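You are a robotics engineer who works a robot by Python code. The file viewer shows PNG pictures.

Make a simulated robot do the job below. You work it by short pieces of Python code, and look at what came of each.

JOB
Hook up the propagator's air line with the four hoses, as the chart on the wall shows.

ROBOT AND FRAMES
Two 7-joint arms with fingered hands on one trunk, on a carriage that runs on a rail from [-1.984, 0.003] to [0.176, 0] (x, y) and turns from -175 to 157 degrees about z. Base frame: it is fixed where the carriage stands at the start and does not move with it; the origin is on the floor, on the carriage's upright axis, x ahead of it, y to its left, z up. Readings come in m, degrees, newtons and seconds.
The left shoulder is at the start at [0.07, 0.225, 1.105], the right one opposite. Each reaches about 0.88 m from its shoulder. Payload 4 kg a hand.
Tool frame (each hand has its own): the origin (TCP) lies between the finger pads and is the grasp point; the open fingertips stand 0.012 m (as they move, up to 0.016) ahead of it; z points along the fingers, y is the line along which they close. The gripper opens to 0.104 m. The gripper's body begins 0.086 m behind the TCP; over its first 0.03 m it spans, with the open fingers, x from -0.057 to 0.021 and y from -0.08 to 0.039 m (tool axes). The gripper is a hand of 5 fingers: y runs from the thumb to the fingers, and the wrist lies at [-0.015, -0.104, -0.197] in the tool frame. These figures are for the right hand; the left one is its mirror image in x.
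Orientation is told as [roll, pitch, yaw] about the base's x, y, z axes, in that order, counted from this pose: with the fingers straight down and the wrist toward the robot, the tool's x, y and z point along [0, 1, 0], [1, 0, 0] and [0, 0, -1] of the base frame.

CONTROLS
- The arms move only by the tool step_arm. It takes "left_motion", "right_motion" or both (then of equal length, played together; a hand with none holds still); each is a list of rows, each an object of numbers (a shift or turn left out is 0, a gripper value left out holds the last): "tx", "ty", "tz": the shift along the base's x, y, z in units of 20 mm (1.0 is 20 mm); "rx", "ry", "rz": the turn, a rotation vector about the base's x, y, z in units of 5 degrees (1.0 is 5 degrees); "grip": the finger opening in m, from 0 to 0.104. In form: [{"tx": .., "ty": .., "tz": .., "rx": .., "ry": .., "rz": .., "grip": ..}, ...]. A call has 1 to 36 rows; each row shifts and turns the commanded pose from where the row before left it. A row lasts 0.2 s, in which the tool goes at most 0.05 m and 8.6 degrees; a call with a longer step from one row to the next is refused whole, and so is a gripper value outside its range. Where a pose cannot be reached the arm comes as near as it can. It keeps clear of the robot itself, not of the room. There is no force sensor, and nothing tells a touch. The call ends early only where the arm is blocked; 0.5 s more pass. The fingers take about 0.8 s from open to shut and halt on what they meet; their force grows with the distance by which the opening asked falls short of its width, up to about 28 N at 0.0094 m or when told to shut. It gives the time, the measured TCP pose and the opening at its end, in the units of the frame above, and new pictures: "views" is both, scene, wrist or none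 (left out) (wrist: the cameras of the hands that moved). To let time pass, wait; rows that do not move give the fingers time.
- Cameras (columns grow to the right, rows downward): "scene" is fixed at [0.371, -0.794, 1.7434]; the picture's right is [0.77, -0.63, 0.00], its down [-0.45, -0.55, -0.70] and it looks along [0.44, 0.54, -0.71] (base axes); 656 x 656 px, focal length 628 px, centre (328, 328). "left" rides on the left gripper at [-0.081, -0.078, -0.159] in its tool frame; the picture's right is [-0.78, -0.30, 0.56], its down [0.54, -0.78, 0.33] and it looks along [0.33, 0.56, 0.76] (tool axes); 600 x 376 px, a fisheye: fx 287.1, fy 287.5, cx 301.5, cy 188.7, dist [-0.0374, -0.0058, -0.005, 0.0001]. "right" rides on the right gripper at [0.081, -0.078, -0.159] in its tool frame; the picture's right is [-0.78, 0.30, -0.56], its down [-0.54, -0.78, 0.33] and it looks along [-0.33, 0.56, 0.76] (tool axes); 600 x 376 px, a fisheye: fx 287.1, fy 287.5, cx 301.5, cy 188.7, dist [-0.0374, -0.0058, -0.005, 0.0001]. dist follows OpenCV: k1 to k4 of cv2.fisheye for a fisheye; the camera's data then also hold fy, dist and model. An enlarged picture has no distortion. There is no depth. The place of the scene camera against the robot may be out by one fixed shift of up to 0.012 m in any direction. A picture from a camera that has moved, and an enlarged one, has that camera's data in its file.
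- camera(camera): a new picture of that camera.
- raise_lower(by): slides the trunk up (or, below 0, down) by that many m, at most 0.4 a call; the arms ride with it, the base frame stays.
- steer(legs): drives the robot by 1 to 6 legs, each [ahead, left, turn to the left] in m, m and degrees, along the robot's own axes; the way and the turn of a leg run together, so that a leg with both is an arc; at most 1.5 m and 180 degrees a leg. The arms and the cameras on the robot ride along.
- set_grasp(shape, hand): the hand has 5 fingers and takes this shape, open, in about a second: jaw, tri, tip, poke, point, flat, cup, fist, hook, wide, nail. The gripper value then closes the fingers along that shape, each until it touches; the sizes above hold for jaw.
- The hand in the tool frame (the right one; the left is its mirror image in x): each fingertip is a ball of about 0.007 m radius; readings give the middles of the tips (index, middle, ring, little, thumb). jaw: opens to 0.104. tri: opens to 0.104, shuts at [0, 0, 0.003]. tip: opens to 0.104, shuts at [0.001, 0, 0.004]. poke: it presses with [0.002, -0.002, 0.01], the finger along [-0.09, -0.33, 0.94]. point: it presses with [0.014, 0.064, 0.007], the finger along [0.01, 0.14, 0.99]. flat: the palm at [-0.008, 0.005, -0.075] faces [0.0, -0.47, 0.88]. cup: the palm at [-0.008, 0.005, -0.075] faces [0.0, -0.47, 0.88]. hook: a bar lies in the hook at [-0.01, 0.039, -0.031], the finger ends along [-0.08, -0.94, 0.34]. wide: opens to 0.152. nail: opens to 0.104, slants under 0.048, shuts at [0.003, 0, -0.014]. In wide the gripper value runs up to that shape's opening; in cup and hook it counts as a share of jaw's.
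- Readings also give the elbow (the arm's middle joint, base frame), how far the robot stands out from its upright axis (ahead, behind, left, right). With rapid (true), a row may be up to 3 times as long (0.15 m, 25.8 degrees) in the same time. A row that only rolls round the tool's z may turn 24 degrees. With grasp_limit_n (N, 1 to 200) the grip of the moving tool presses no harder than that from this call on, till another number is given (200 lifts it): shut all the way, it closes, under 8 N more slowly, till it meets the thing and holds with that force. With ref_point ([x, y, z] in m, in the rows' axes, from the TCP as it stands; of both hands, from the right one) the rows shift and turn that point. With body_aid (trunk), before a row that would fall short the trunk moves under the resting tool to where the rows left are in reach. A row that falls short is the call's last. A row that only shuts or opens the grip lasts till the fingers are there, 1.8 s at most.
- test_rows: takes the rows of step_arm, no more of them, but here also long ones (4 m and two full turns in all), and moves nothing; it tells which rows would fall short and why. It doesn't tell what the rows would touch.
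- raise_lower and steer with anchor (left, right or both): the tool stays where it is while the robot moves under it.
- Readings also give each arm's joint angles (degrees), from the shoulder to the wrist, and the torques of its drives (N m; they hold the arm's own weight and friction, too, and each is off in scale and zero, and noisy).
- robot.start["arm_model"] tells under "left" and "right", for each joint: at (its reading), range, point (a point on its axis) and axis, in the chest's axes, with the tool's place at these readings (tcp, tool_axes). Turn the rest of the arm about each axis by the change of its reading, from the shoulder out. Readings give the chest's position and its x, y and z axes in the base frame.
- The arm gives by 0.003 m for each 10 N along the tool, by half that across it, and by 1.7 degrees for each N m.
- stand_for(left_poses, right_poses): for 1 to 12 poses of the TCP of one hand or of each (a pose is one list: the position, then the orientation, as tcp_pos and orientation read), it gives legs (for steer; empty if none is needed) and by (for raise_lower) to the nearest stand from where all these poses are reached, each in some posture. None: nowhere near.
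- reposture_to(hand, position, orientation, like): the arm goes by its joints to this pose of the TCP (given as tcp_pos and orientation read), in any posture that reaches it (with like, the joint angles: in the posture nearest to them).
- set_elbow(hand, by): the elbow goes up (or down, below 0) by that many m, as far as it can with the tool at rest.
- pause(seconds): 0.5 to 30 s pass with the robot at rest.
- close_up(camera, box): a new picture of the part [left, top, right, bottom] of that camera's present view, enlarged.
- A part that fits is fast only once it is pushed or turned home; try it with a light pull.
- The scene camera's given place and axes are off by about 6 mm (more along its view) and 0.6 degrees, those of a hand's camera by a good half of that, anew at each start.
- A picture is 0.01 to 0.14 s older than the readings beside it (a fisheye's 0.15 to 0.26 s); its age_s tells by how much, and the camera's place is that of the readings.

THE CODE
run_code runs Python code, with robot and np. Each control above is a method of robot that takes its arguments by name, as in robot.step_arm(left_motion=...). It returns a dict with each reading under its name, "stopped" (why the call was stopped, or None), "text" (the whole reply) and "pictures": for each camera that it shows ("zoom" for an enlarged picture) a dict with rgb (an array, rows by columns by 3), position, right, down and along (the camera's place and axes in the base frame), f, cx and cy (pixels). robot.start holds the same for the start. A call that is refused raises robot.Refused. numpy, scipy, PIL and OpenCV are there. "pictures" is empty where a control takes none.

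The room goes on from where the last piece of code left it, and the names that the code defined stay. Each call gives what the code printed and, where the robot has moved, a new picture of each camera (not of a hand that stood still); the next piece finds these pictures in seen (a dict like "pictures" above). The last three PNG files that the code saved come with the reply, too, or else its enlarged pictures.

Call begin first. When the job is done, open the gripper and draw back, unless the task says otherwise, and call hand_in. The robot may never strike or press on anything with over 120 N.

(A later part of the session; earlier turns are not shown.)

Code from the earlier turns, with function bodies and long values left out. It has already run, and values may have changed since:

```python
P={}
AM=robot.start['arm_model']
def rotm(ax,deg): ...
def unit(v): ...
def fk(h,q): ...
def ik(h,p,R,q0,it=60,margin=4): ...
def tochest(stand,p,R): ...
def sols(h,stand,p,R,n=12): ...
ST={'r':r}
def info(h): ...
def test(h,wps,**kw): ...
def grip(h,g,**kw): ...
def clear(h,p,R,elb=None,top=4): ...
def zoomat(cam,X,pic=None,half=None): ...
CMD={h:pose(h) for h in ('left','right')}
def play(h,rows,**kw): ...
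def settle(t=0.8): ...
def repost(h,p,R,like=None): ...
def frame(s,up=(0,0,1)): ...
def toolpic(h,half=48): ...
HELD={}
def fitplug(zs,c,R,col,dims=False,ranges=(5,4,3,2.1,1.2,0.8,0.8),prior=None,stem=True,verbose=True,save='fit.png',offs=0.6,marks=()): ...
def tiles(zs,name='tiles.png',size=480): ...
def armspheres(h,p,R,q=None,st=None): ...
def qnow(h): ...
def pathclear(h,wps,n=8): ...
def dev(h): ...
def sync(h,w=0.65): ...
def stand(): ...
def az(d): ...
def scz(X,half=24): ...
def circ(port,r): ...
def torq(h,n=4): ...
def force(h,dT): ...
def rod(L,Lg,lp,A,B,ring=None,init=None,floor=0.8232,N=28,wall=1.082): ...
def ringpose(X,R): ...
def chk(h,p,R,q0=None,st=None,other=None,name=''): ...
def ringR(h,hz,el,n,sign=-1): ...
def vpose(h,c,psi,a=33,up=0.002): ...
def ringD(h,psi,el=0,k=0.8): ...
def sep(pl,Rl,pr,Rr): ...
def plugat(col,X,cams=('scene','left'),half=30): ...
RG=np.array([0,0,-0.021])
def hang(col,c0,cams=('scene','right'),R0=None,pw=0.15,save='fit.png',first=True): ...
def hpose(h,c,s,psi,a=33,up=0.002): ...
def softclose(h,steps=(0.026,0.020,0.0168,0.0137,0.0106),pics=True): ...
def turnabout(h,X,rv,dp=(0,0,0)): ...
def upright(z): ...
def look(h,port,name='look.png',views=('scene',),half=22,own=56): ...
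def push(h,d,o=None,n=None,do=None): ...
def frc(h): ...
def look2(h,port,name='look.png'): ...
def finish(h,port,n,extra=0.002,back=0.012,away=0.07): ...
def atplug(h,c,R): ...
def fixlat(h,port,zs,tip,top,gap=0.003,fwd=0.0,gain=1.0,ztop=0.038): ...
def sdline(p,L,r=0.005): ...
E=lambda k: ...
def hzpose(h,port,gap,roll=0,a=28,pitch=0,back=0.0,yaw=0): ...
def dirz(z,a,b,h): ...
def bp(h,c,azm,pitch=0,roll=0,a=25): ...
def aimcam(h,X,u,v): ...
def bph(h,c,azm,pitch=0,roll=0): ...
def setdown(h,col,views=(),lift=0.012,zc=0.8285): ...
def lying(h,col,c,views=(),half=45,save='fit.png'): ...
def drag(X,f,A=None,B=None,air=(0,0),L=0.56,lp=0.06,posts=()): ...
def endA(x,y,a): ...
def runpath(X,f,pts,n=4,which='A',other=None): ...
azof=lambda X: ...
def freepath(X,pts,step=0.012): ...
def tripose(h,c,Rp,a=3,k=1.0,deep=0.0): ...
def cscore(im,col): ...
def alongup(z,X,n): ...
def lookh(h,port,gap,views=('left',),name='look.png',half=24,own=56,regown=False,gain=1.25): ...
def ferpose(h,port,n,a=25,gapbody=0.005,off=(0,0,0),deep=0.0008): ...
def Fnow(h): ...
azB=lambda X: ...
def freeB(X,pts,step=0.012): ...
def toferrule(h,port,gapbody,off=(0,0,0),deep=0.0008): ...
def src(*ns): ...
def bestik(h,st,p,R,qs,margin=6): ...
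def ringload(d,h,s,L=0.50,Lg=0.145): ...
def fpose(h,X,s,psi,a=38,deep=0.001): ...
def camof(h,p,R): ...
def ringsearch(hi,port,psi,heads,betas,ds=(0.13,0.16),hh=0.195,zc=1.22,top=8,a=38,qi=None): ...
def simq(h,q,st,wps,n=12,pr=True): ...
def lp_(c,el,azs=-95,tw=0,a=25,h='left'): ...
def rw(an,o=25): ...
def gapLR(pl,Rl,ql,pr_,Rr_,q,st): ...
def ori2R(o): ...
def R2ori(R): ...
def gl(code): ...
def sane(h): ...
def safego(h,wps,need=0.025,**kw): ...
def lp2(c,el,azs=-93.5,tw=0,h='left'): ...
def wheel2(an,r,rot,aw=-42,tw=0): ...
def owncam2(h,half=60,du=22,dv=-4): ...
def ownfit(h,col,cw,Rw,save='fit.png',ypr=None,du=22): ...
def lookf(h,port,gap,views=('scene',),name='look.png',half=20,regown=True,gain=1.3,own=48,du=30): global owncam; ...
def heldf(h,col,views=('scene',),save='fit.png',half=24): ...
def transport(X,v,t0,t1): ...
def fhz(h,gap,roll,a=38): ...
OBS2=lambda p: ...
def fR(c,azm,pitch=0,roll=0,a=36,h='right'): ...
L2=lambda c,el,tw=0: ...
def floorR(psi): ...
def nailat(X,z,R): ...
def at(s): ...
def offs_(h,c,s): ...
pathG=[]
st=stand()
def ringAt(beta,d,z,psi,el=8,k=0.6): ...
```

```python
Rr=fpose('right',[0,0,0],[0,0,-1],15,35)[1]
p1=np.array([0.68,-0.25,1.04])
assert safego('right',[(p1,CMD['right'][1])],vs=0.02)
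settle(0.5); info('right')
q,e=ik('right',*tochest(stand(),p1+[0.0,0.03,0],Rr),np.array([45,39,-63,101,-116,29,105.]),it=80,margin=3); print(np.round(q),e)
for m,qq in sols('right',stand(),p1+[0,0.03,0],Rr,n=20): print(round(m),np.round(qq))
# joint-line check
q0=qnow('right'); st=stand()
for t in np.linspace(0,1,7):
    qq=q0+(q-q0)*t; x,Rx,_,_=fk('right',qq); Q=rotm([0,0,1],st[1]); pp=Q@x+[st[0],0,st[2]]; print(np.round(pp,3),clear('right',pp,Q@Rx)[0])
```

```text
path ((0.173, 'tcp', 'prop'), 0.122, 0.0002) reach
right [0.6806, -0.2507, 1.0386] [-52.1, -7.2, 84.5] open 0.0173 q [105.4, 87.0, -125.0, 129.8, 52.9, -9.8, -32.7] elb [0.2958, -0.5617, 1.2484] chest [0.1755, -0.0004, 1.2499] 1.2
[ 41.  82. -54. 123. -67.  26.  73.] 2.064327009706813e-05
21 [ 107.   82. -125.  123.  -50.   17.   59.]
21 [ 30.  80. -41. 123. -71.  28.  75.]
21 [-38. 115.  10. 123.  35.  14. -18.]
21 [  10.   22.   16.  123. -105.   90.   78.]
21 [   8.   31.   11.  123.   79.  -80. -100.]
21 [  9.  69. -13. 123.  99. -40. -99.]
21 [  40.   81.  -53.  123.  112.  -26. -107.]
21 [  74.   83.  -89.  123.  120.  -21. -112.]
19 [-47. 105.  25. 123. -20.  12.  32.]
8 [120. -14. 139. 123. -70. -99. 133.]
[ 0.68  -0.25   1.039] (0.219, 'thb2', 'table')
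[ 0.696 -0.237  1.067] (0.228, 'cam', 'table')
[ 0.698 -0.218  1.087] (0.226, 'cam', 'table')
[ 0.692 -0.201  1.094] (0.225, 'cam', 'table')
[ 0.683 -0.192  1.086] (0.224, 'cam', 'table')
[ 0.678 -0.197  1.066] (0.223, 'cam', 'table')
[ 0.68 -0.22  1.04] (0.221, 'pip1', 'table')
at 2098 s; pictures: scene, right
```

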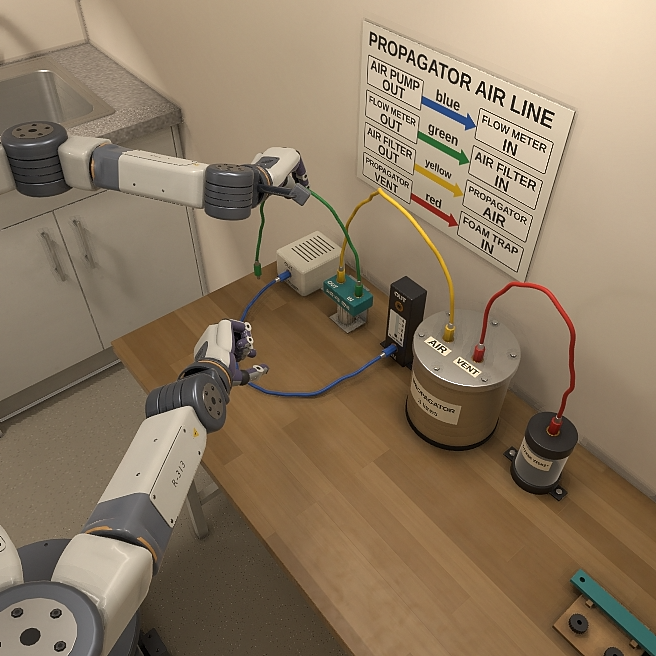

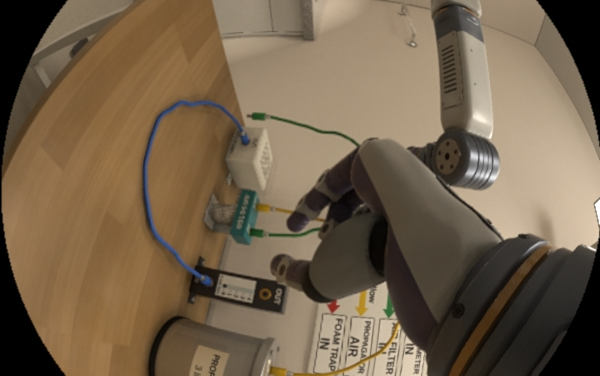

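```python
repost('right',p1+[0,0.03,0],Rr,like=q)
settle(0.5); print(sane('right'))
w=[ringAt(137,0.119,1.130,32.5,8,0.52),ringAt(150,0.118,1.127,35,8,0.45)]
assert safego('left',w,vs=0.003,vr=1.0)
settle(6); info('left'); dev('left')
tiles([scz(P['filtIN']+[0,0,0.03],22),scz([0.80,0.0,0.92],50),zoomat('right',[0.80,0.0,0.92],half=60)])
```

```text
right [0.6801, -0.2203, 1.0399] [-55.1, -0.3, 105.2] open 0.0173 q [60.0, 83.5, -71.0, 124.3, -63.4, 25.0, 72.9] elb [0.3095, -0.5579, 1.2089] chest [0.1753, 0.0003, 1.2294] 1.2
(0.0013, 0.3)
path ((0.083, 'tcp', 'yellow'), 0.097, 0.0001) reach
left [0.9003, -0.0706, 1.1082] [-8.8, -24.2, 38.7] open 0.0001 q [88.3, -14.4, -84.1, 49.1, 22.8, -94.0, 97.2] elb [0.5672, 0.1279, 1.2213] chest [0.1753, 0.0003, 1.2293] 1.2
left dev [ 1.1  1.  -0.2] [-0.1  -0.08 -0.04]
at 2114 s; pictures: scene, right, left, tiles.png
```

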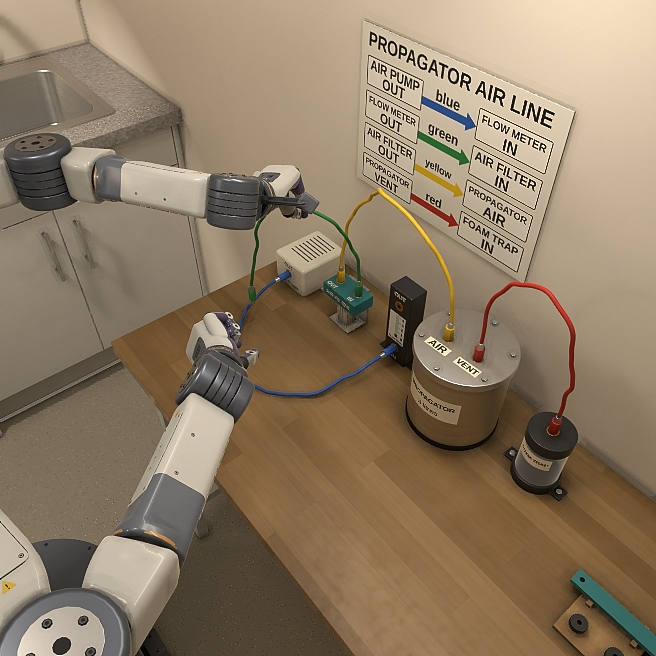

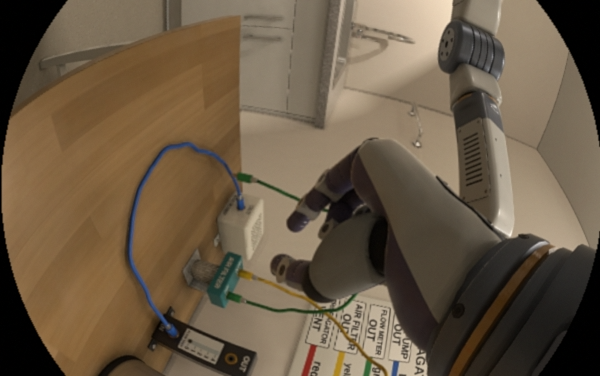

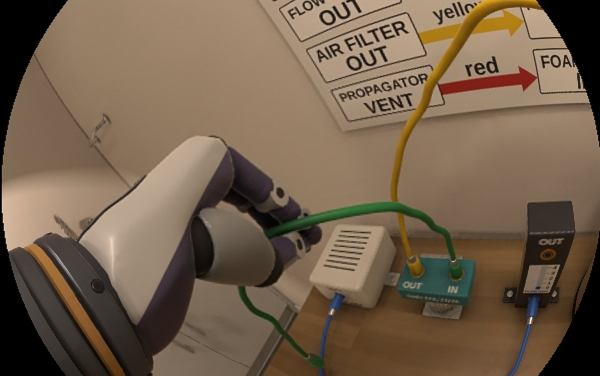

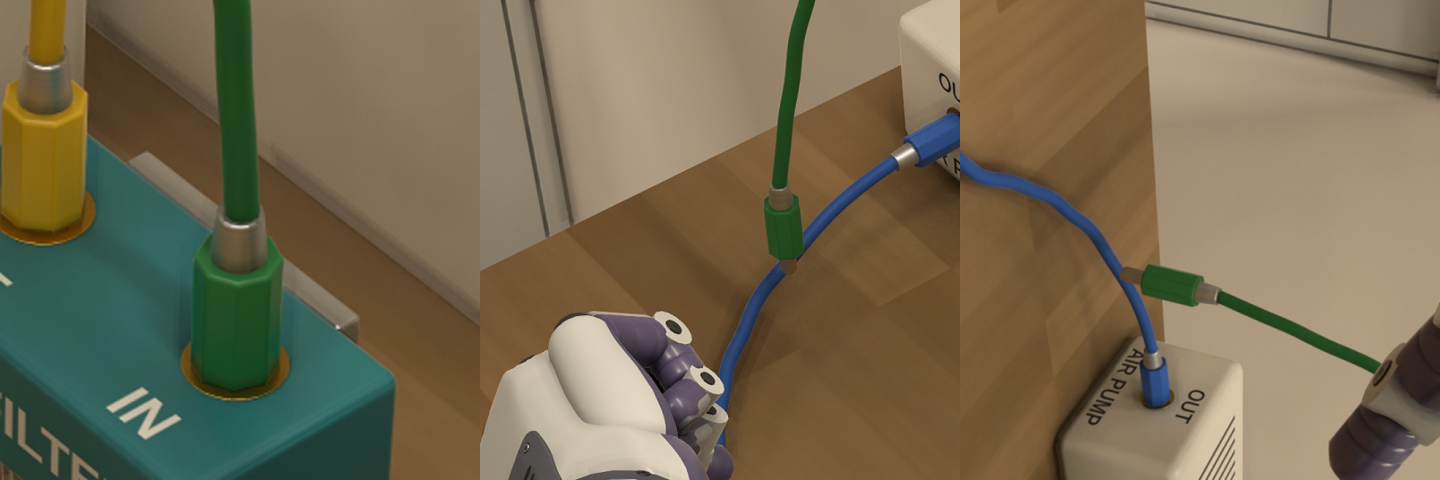

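```python
settle(8)
c,Rp,zs=hang('green',np.array([0.82,0.02,0.905]),cams=('scene','right'),pw=0.5)
settle(3)
c,Rp,zs=hang('green',c,cams=('scene','right'),R0=Rp,first=False,pw=0.5)
```

```text
Traceback (most recent call last):
  File "code115", line 8, in hang
    if first: c,e=tri([ray(z,*cblob(z,col)) for z in zs]); print('blob',c,np.round(e,4))
                              ~~~~~^^^^^^^
  File "code64", line 3, in cblob
    m=(cscore(cv2.GaussianBlur(z['rgb'],(0,0),1.0),col)>0).astype('u1'); m=cv2.morphologyEx(m,cv2.MORPH_CLOSE,np.ones((5,5),'u1')); dt=cv2.distanceTransform(m,cv2.DIST_L2,5)
       ~~~~~~^^^^^^^^^^^^^^^^^^^^^^^^^^^^^^^^^^^^^^^^^^
  File "code168", line 7, in cscore
    return _cs(im,col)
  File "code116", line 6, in cscore
    return {'b':((B-R)/s-0.03)/0.2,'g':((G-R)/s-0.02)/0.15,'r':((R-G)/s-0.27)/0.17}[col]
           ~~~~~~~~~~~~~~~~~~~~~~~~~~~~~~~~~~~~~~~~~~~~~~~~~~~~~~~~~~~~~~~~~~~~~~~~^^^^^
KeyError: 'green'
at 2122 s; pictures: scene, 3109_zoom.png, 3111_zoom.png
```

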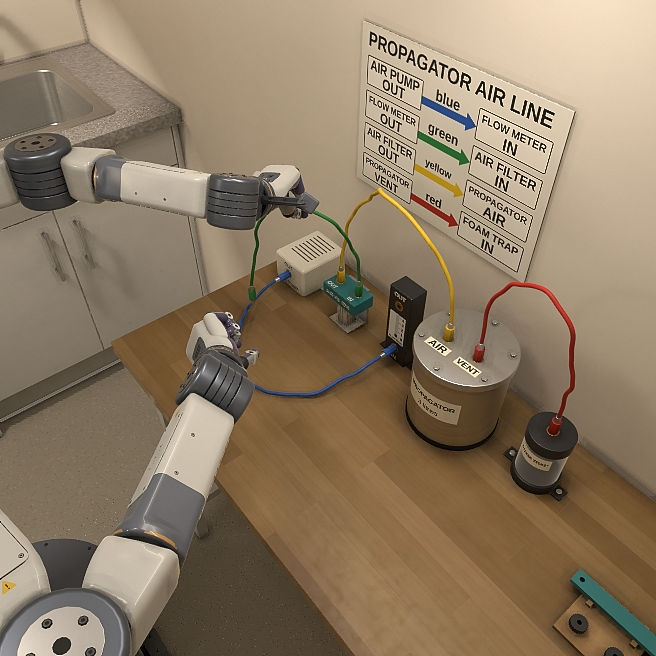

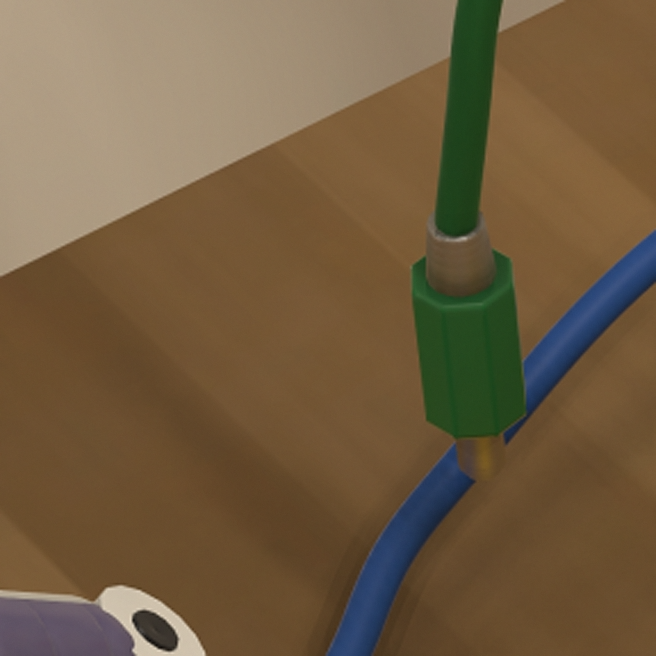

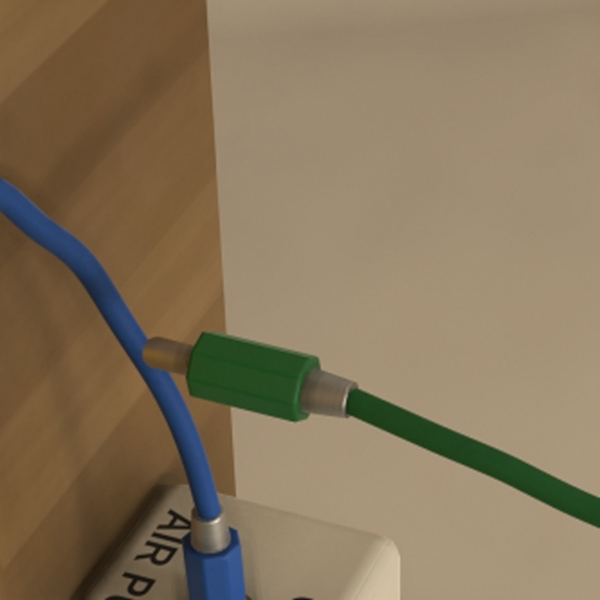

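```python
c,Rp,zs=hang('g',np.array([0.83,0.02,0.905]),cams=('scene','right'),pw=0.5)
settle(3)
c,Rp,zs=hang('g',c,cams=('scene','right'),R0=Rp,first=False,pw=0.5)
```

```text
blob [0.8385 0.0137 0.8919] [0.0002 0.0002]
plug g c [0.8403 0.0154 0.8899] s [ 0.3596  0.4065 -0.8399] up [ 0.9284 -0.0653  0.3658] n 108 med 0.13 off [[0.1, 0.1], [0.3, -0.3]] 
flat azimuth 41.0
plug g c [0.8407 0.0152 0.8899] s [ 0.3583  0.4186 -0.8345] up [0.911  0.0388 0.4106] n 107 med 0.13 off [[0.1, 0.1], [0.3, -0.3]] 
flat azimuth 2.4
at 2125 s; pictures: scene, fit.png
```

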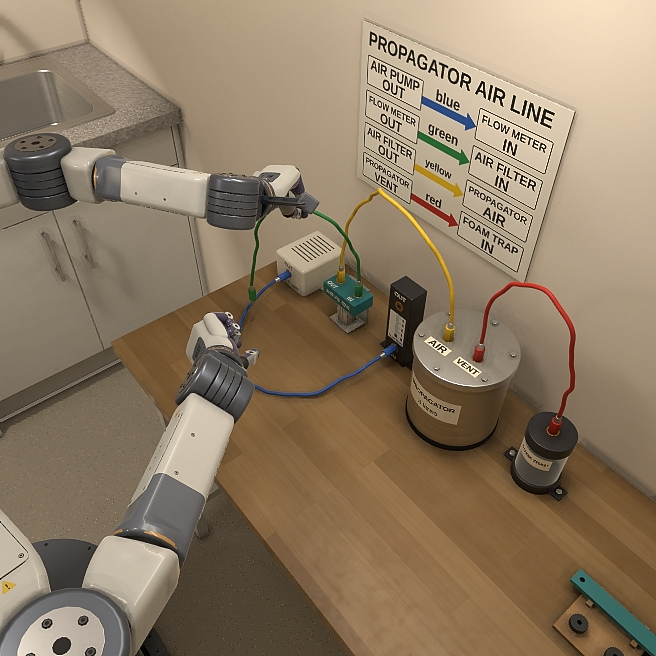

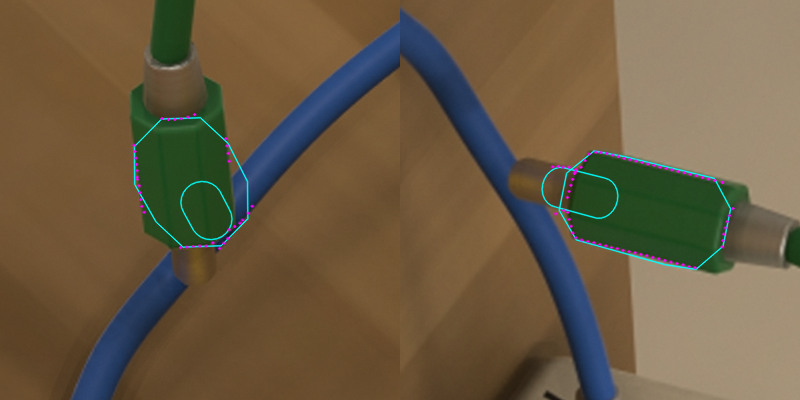

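```python
c,Rp,zs=hang('g',np.array([0.8385,0.0137,0.8935]),cams=('scene','right'),first=False,pw=0.03)
c,Rp,zs=hang('g',c,cams=('scene','right'),R0=Rp,first=False,pw=0.2)
settle(2)
c,Rp,zs=hang('g',c,cams=('scene','right'),R0=Rp,first=False,pw=0.5)
```

```text
plug g c [0.8422 0.0192 0.8912] s [ 0.0113  0.0008 -0.9999] up [0.9774 0.2111 0.0112] n 153 med 0.10 off [[-0.2, -0.0], [-0.2, 0.6]] 
flat azimuth 12.2
plug g c [0.8424 0.0194 0.891 ] s [ 0.0131  0.0038 -0.9999] up [0.9633 0.2681 0.0137] n 153 med 0.10 off [[-0.2, 0.0], [-0.1, 0.6]] 
flat azimuth 15.6
plug g c [0.842  0.0193 0.8912] s [ 0.01    0.0013 -0.9999] up [0.9622 0.2721 0.01  ] n 154 med 0.10 off [[-0.2, 0.0], [-0.1, 0.6]] 
flat azimuth 15.8
at 2127 s; pictures: scene, fit.png
```

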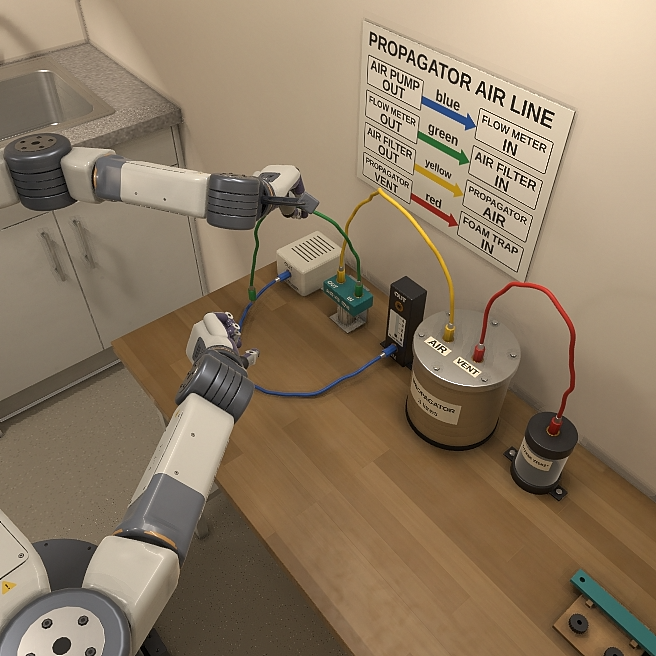

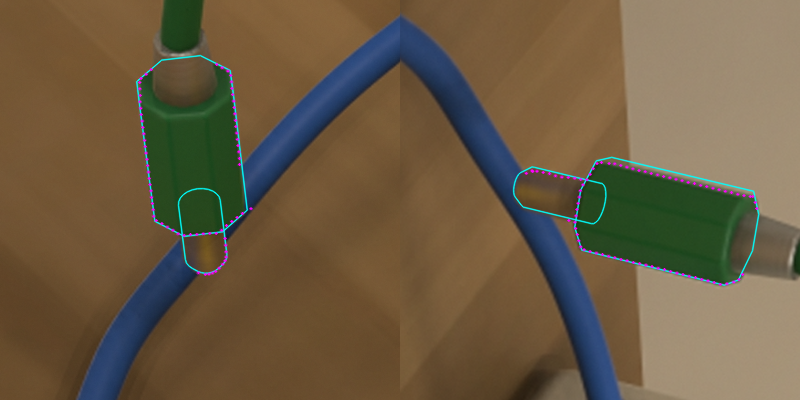

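```python
s=Rp[:,0]; X=c-s*0.0192
for psi in (-10,0,8,15,25):
    pr,Rr=fpose('right',X,s,psi,35)
    q=chk('right',pr,Rr,name=str(psi))
    pre=(pr-Rr[:,2]*0.0-az(psi)*0.06,Rr)
    print('    ',pathclear('right',[pre,(pr,Rr)]),'every row is in reach' in test('right',[pre,(pr,Rr)]))
print(stand())
```

```text
-10 [0.84  0.02  0.913] q [  30.    8.  -38.   91. -161.   48.  124.] e 0.0254 other 0.087 [(0.086, 'cam', 'table'), (0.094, 'pip1', 'table')]
     ((0.078, 'tcp', 'table'), 0.085, 0.0531) False
0 [0.84  0.019 0.913] q [  35.   16.  -44.   90. -148.   42.  116.] e 0.0001 other 0.085 [(0.086, 'cam', 'table'), (0.094, 'pip1', 'table')]
     ((0.078, 'tcp', 'table'), 0.085, 0.0001) True
8 [0.84  0.019 0.913] q [  46.   24.  -58.   87. -130.   33.  112.] e 0.0001 other 0.087 [(0.086, 'cam', 'table'), (0.094, 'pip1', 'table')]
     ((0.078, 'tcp', 'table'), 0.087, 0.0001) True
15 [0.84  0.019 0.913] q [  59.   29.  -76.   84. -108.   22.  103.] e 0.0001 other 0.090 [(0.086, 'cam', 'table'), (0.094, 'pip1', 'table')]
     ((0.078, 'tcp', 'table'), 0.09, 0.0001) True
25 [0.84  0.019 0.913] q [ 60.  29. -76.  78. -77.  27.  68.] e 0.0000 other 0.075 [(0.086, 'cam', 'table'), (0.094, 'pip1', 'table')]
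     ((0.078, 'tcp', 'table'), 0.075, 0.0) True
(0.1753, 1.1746338456940655, 1.2293)
at 2127 s; pictures: scene
```

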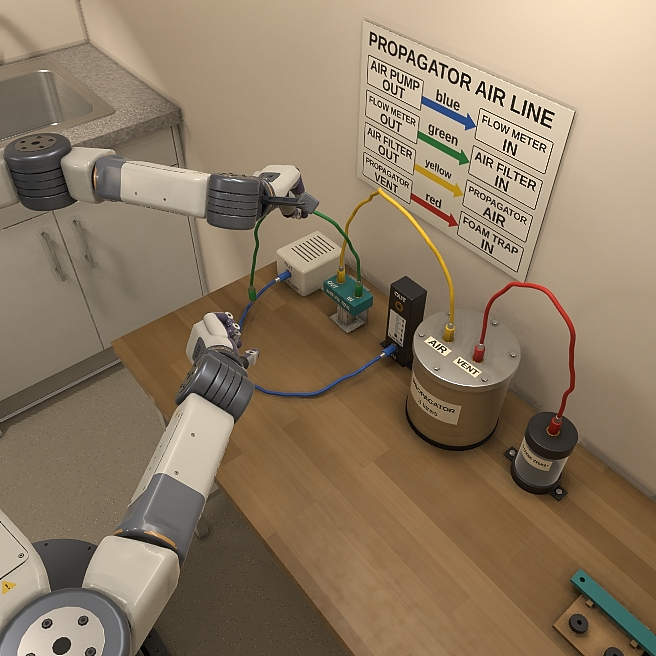

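```python
PSI=12
pr,Rr=fpose('right',X,s,PSI,35)
grip('right',0.024)
assert safego('right',[(pr-az(PSI)*0.08+[0,-0.02,0.02],Rr),(pr-az(PSI)*0.03,Rr)],vs=0.015)
settle(1.5); info('right'); sync('right',1.0); dev('left')
zs=[owncam2('right'),zoomat('scene',c,half=22)]
c,Rp,_=fitplug(zs,c,Rp,'g',offs=[0.3,0.4],prior=lambda c,R:[R[0,0]/0.3,R[1,0]/0.3]); s=Rp[:,0]; offs_('right',c,s)
```

```text
path ((0.078, 'tcp', 'table'), 0.087, 0.0001) reach
right [0.8085, 0.0124, 0.9126] [-55.5, -0.3, 102.2] open 0.0209 q [56.0, 32.9, -76.2, 93.3, -128.6, 23.0, 124.1] elb [0.4999, -0.3863, 1.0681] chest [0.1753, 0.0003, 1.2293] 1.2
right sync [-1.6  0.6 -0.2] [0.34 0.14 0.17]
left dev [ 1.1  1.1 -0.2] [-0.1  -0.08 -0.03]
plug g c [0.8427 0.0202 0.89  ] s [ 0.0109  0.0107 -0.9999] up [0.9743 0.2249 0.013 ] n 139 med 0.07 off [[0.0, 0.1], [-0.2, 0.1]] 
deep -31.2  behind centre 20.6  y 0.5
at 2135 s; pictures: scene, right, fit.png
```

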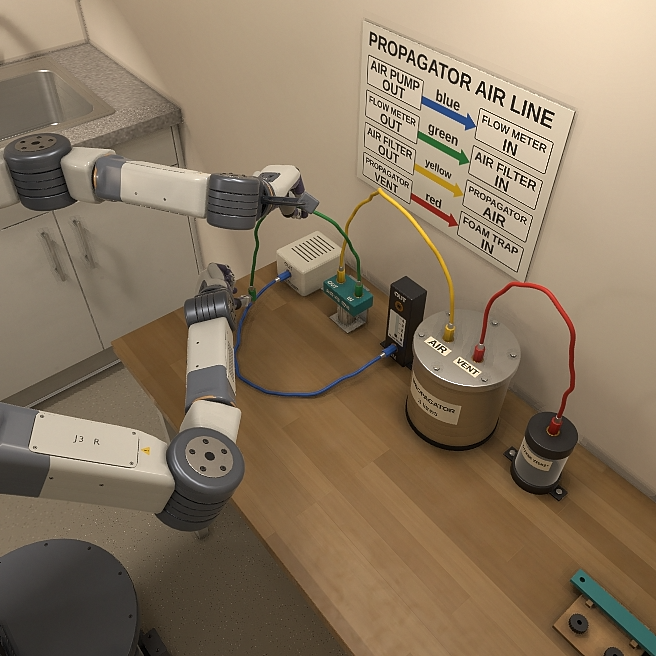

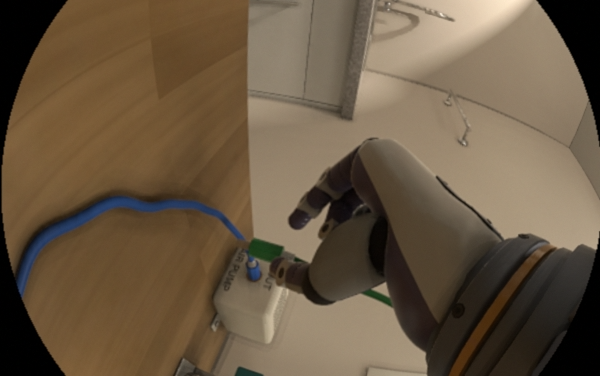

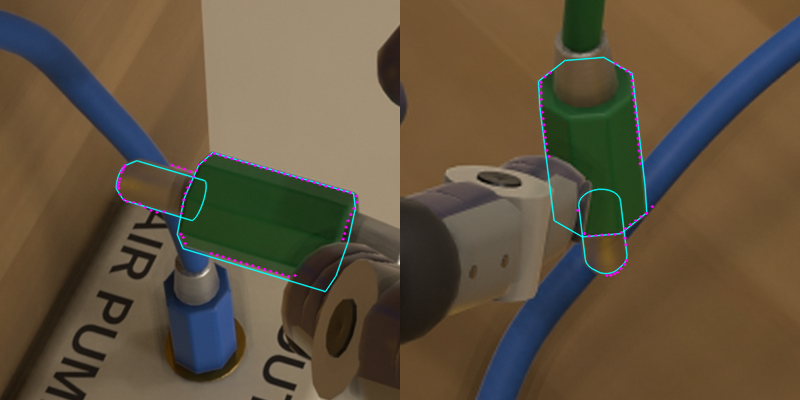

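```python
pr,Rr=fpose('right',c-s*0.0192,s,PSI,35)
assert safego('right',[(pr,Rr)],vs=0.004)
settle(1.2); sync('right',1.0)
zs=[owncam2('right'),zoomat('scene',c,half=22)]
c,Rp,_=fitplug(zs,c,Rp,'g',offs=[0.3,0.4],prior=lambda c,R:[R[0,0]/0.3,R[1,0]/0.3]); s=Rp[:,0]; offs_('right',c,s)
tiles(zs)
```

```text
path ((0.077, 'tcp', 'table'), 0.09, 0.0001) reach
right sync [0.8 0.2 0.4] [-0.19  0.15 -0.36]
plug g c [0.8432 0.0203 0.89  ] s [-0.0273 -0.0176 -0.9995] up [ 0.8841  0.4661 -0.0324] n 118 med 0.09 off [[-0.0, 0.1], [-0.2, 0.1]] 
deep 0.5  behind centre 19.6  y -0.1
at 2139 s; pictures: scene, right, fit.png, tiles.png
```

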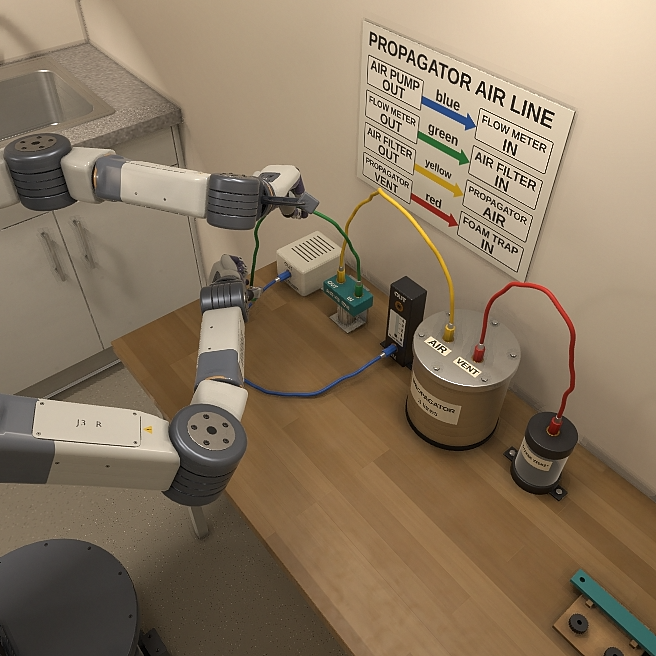

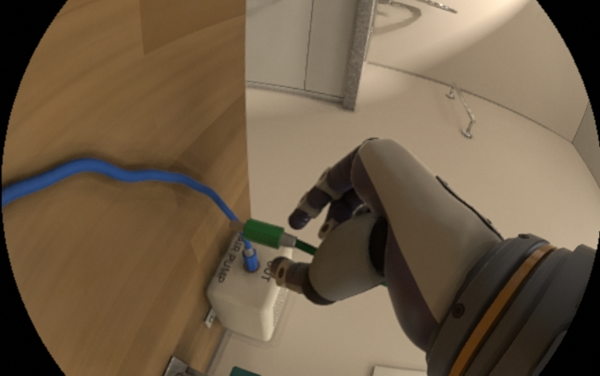

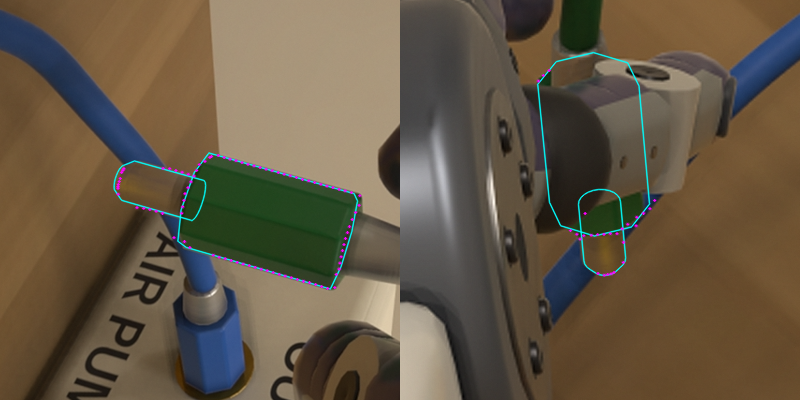

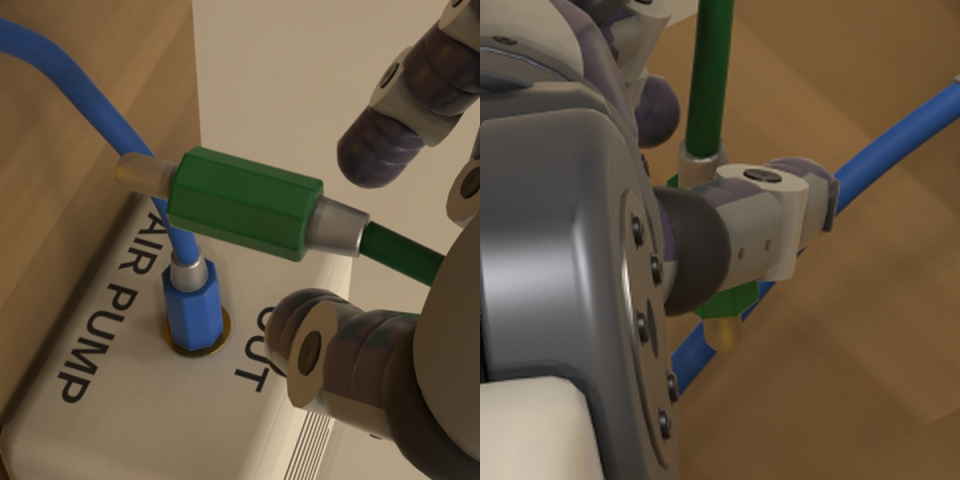

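```python
c=np.array([0.8428,0.0202,0.8900]); s=unit([0.008,0.004,-1]); Rp=frame(s,Rp[:,2]); nn,d=offs_('right',c,s)
p,R=CMD['right']; HELD['right']=(R.T@(c-p),R.T@Rp)
zs=softclose('right',(0.019,0.0155,0.012,0.0088,0.0055,0.0024))
tiles(zs,size=400)
c,Rp=heldf('right','g',views=('scene',),save='fit.png')
```

```text
deep 1.6  behind centre 19.5  y -0.1
0.019 0.0181 [0.0, 0.0173, 0.0042] [-0.001, -0.0175, 0.0031]
0.0155 0.0133 [0.0006, 0.0153, 0.0047] [-0.0002, -0.0158, 0.0026]
0.012 0.0098 [0.0008, 0.0132, 0.0058] [0.0004, -0.014, 0.0037]
0.0088 0.0073 [0.0013, 0.0111, 0.0043] [-0.0002, -0.0117, 0.0029]
0.0055 0.0057 [0.0012, 0.009, 0.0035] [-0.0004, -0.0114, 0.0034]
0.0024 0.0018 [0.0009, 0.0089, 0.004] [0.0, -0.0082, 0.0031]
ferrule [-4.2 -0.2 14. ] tilt 31.0 side 6.7 s [-0.083  0.107 -0.991]
at 2150 s; pictures: scene, right, tiles.png, fit.png
```

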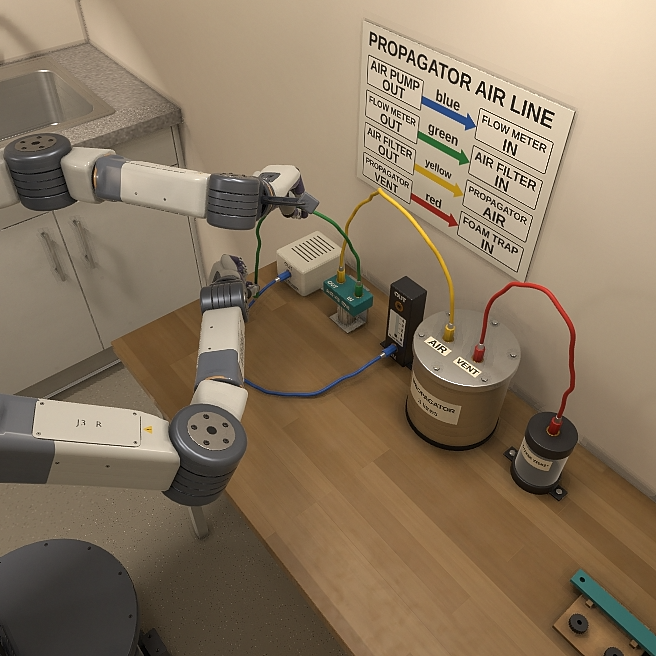

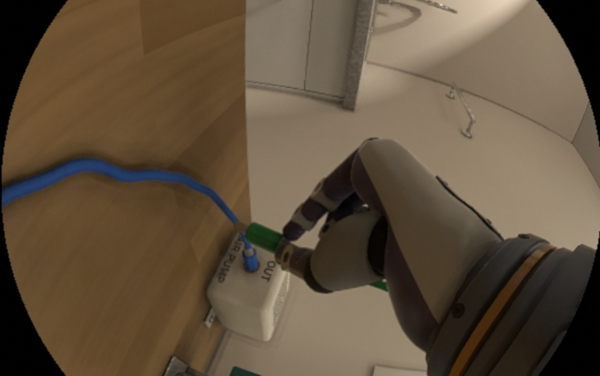

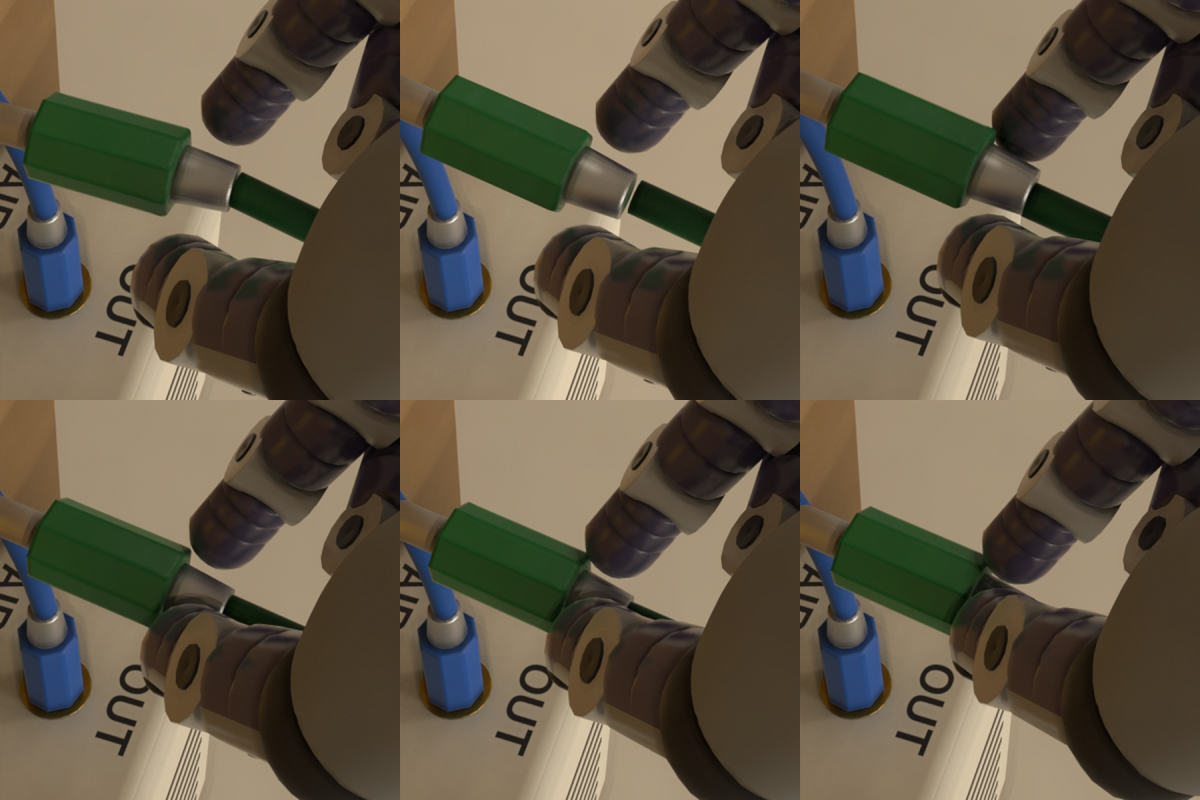

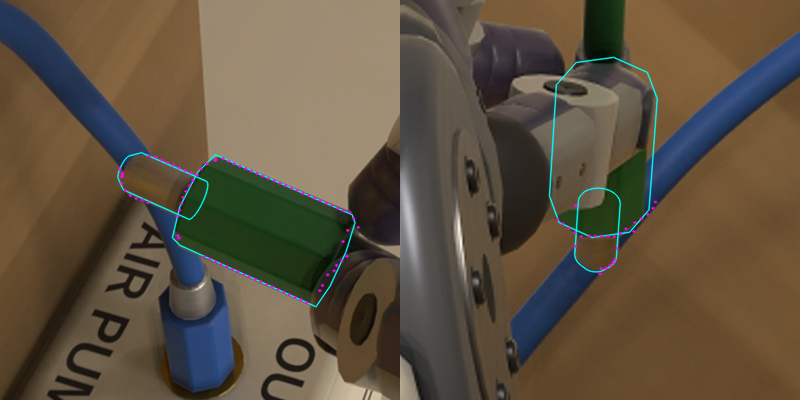

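```python
play('right',[{'grip':0.008},{},{'grip':0.014},{},{'grip':0.024},{}]); settle(4)
print(ST['r']['right_fingertips'])
zs=[]
for i in range(3):
    settle(0.7); zs.append(toolpic('right',60))
zs+= [zoomat('scene',c+[0,0,0.04],half=40),zoomat('left',c+[0,0,0.03],half=40)]
tiles([z for z in zs if z is not None])
```

```text
[[0.0004, 0.0191, 0.0039], [-0.009, -0.0036, -0.0469], [-0.0253, -0.0072, -0.0554], [-0.037, -0.0079, -0.0621], [-0.0002, -0.0201, 0.0025]]
at 2159 s; pictures: scene, right, tiles.png
```

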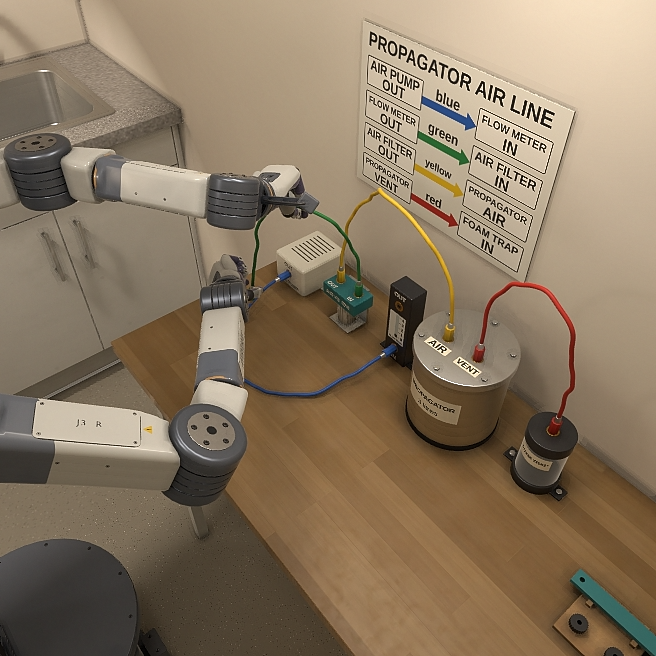

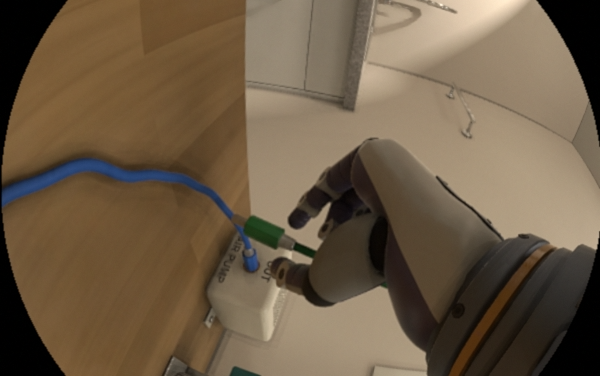

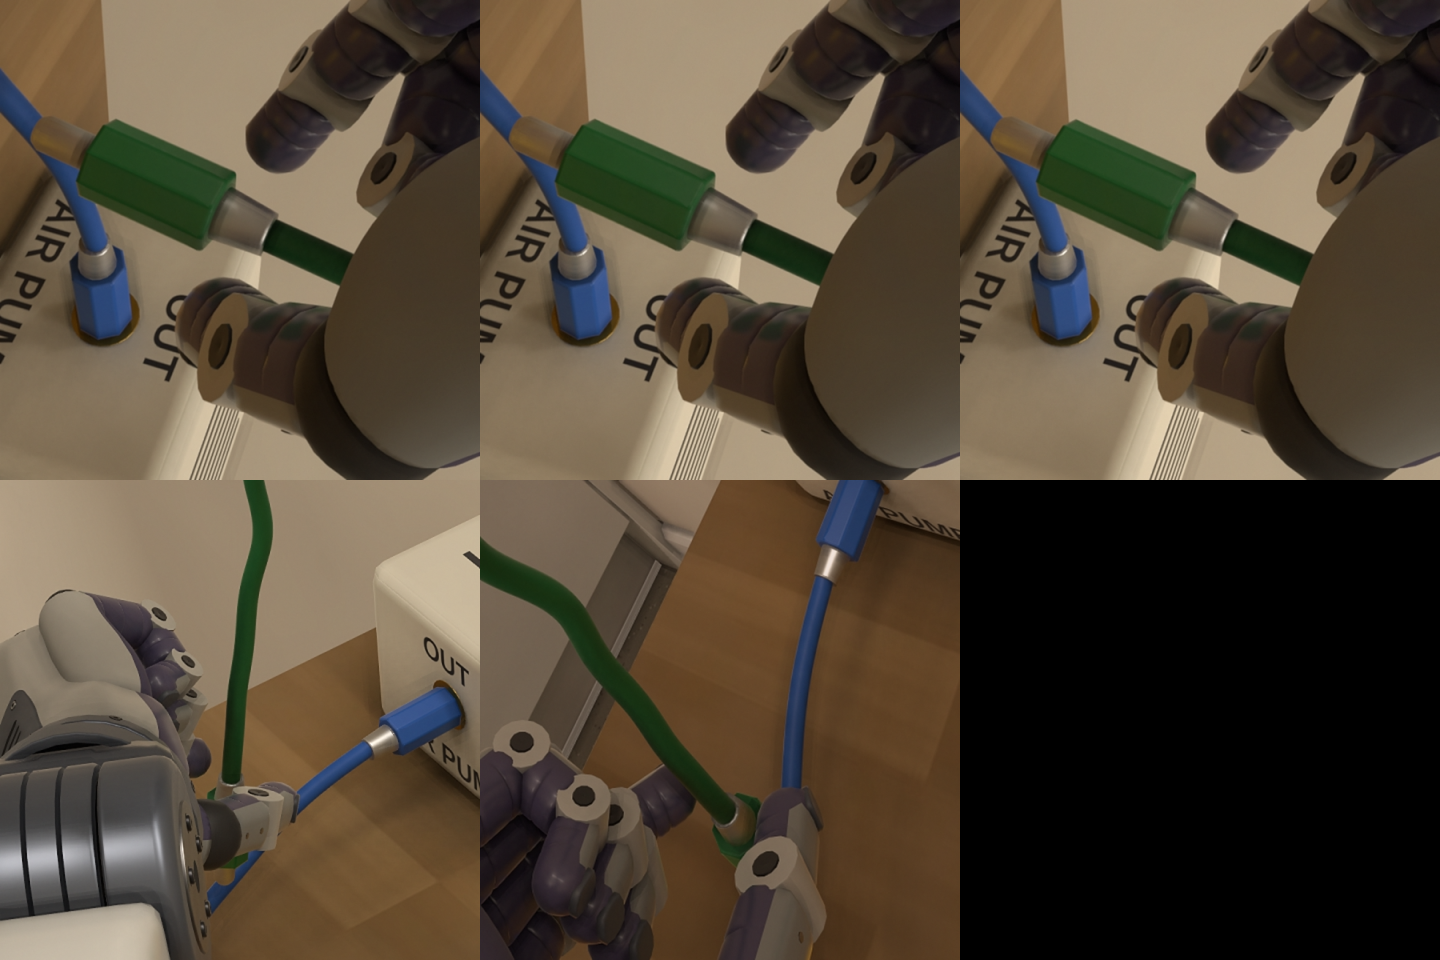

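```python
zs=[owncam2('right'),zoomat('scene',c,half=22),zoomat('left',c,half=20)]
c,Rp,_=fitplug(zs,np.array([0.8428,0.022,0.890]),frame(unit([-0.03,0.1,-1]),Rp[:,2]),'g',offs=[0.3,0.4,0.8]); s=Rp[:,0]; offs_('right',c,s)
p,R=CMD['right']; print('ferrule in tool',np.round(R.T@(c-s*0.0185-p)*1000,1)); dev('right'); dev('left')
tiles(zs)
```

```text
plug g c [0.8418 0.0207 0.8903] s [-0.1627  0.0716 -0.9841] up [ 0.869   0.4827 -0.1085] n 133 med 0.10 off [[-0.2, 0.1], [0.2, -0.5], [-0.8, 1.2]] 
deep -0.5  behind centre 19.4  y -0.8
ferrule in tool [ 1.2 -1.   4.3]
right dev [-0.  -0.   0.1] [-0. -0.  0.]
left dev [ 1.1  0.9 -0.3] [-0.14 -0.04 -0.04]
at 2159 s; pictures: fit.png, tiles.png
```

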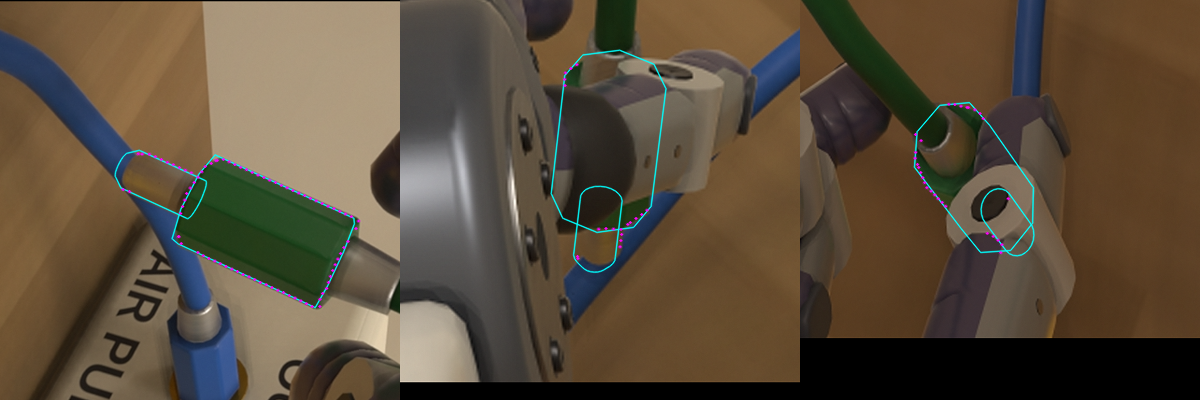

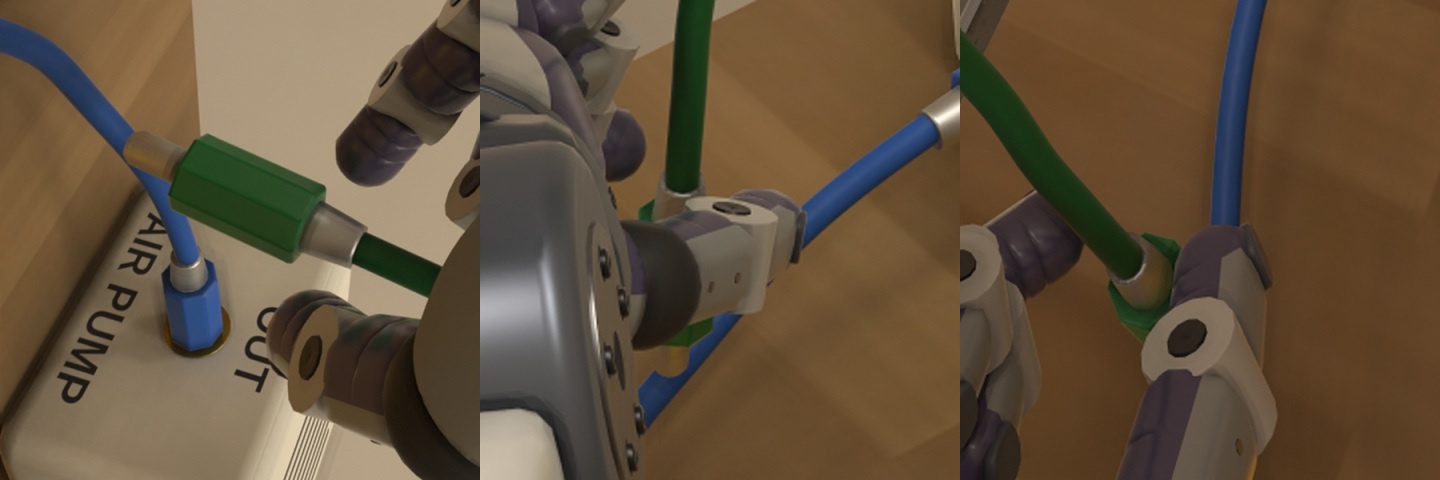

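```python
pr,Rr=fpose('right',c-s*0.0192,s,PSI,35,deep=0.0015)
assert safego('right',[(pr,Rr)],vs=0.002,vr=1.5)
settle(1.2); sync('right',1.0)
def three(c,Rp,save='fit.png'):
    zs=[owncam2('right'),zoomat('scene',c,half=22),zoomat('left',c,half=20)]
    c,Rp,_=fitplug(zs,c,Rp,'g',offs=[0.3,0.4,0.8],save=save); s=Rp[:,0]; offs_('right',c,s)
    p,R=CMD['right']; print('ferrule in tool',np.round(R.T@(c-s*0.0185-p)*1000,1)); return c,Rp,zs
c,Rp,z1=three(c,Rp)
softclose('right',(0.019,0.0155),pics=False); settle(2)
c,Rp,z2=three(c,Rp); s=Rp[:,0]
tiles(z1+z2)
```

```text
path ((0.077, 'tcp', 'table'), 0.07, 0.0001) reach
right sync [ 0.7 -0.   0. ] [-0.09 -0.39 -0.1 ]
plug g c [0.8411 0.0196 0.8913] s [-0.1072  0.1076 -0.9884] up [ 0.8462  0.5318 -0.0339] n 119 med 0.07 off [[-0.0, 0.1], [-0.0, 0.0], [-0.6, 0.0]] 
deep 4.3  behind centre 18.2  y 0.6
ferrule in tool [ 3.  -1.1 -0.1]
0.019 0.0189 [0.0001, 0.0169, 0.0039] [-0.0002, -0.0181, 0.0028]
0.0155 0.013 [0.0009, 0.0146, 0.0039] [0.0, -0.016, 0.003]
plug g c [0.8401 0.0188 0.8914] s [-0.1482  0.0769 -0.986 ] up [ 0.8352  0.5437 -0.0832] n 104 med 0.08 off [[-0.0, 0.1], [-0.1, -0.0], [-0.2, 0.1]] 
deep 4.6  behind centre 18.4  y 1.2
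ferrule in tool [ 3.1 -1.3 -0.3]
at 2168 s; pictures: scene, right, fit.png, tiles.png
```

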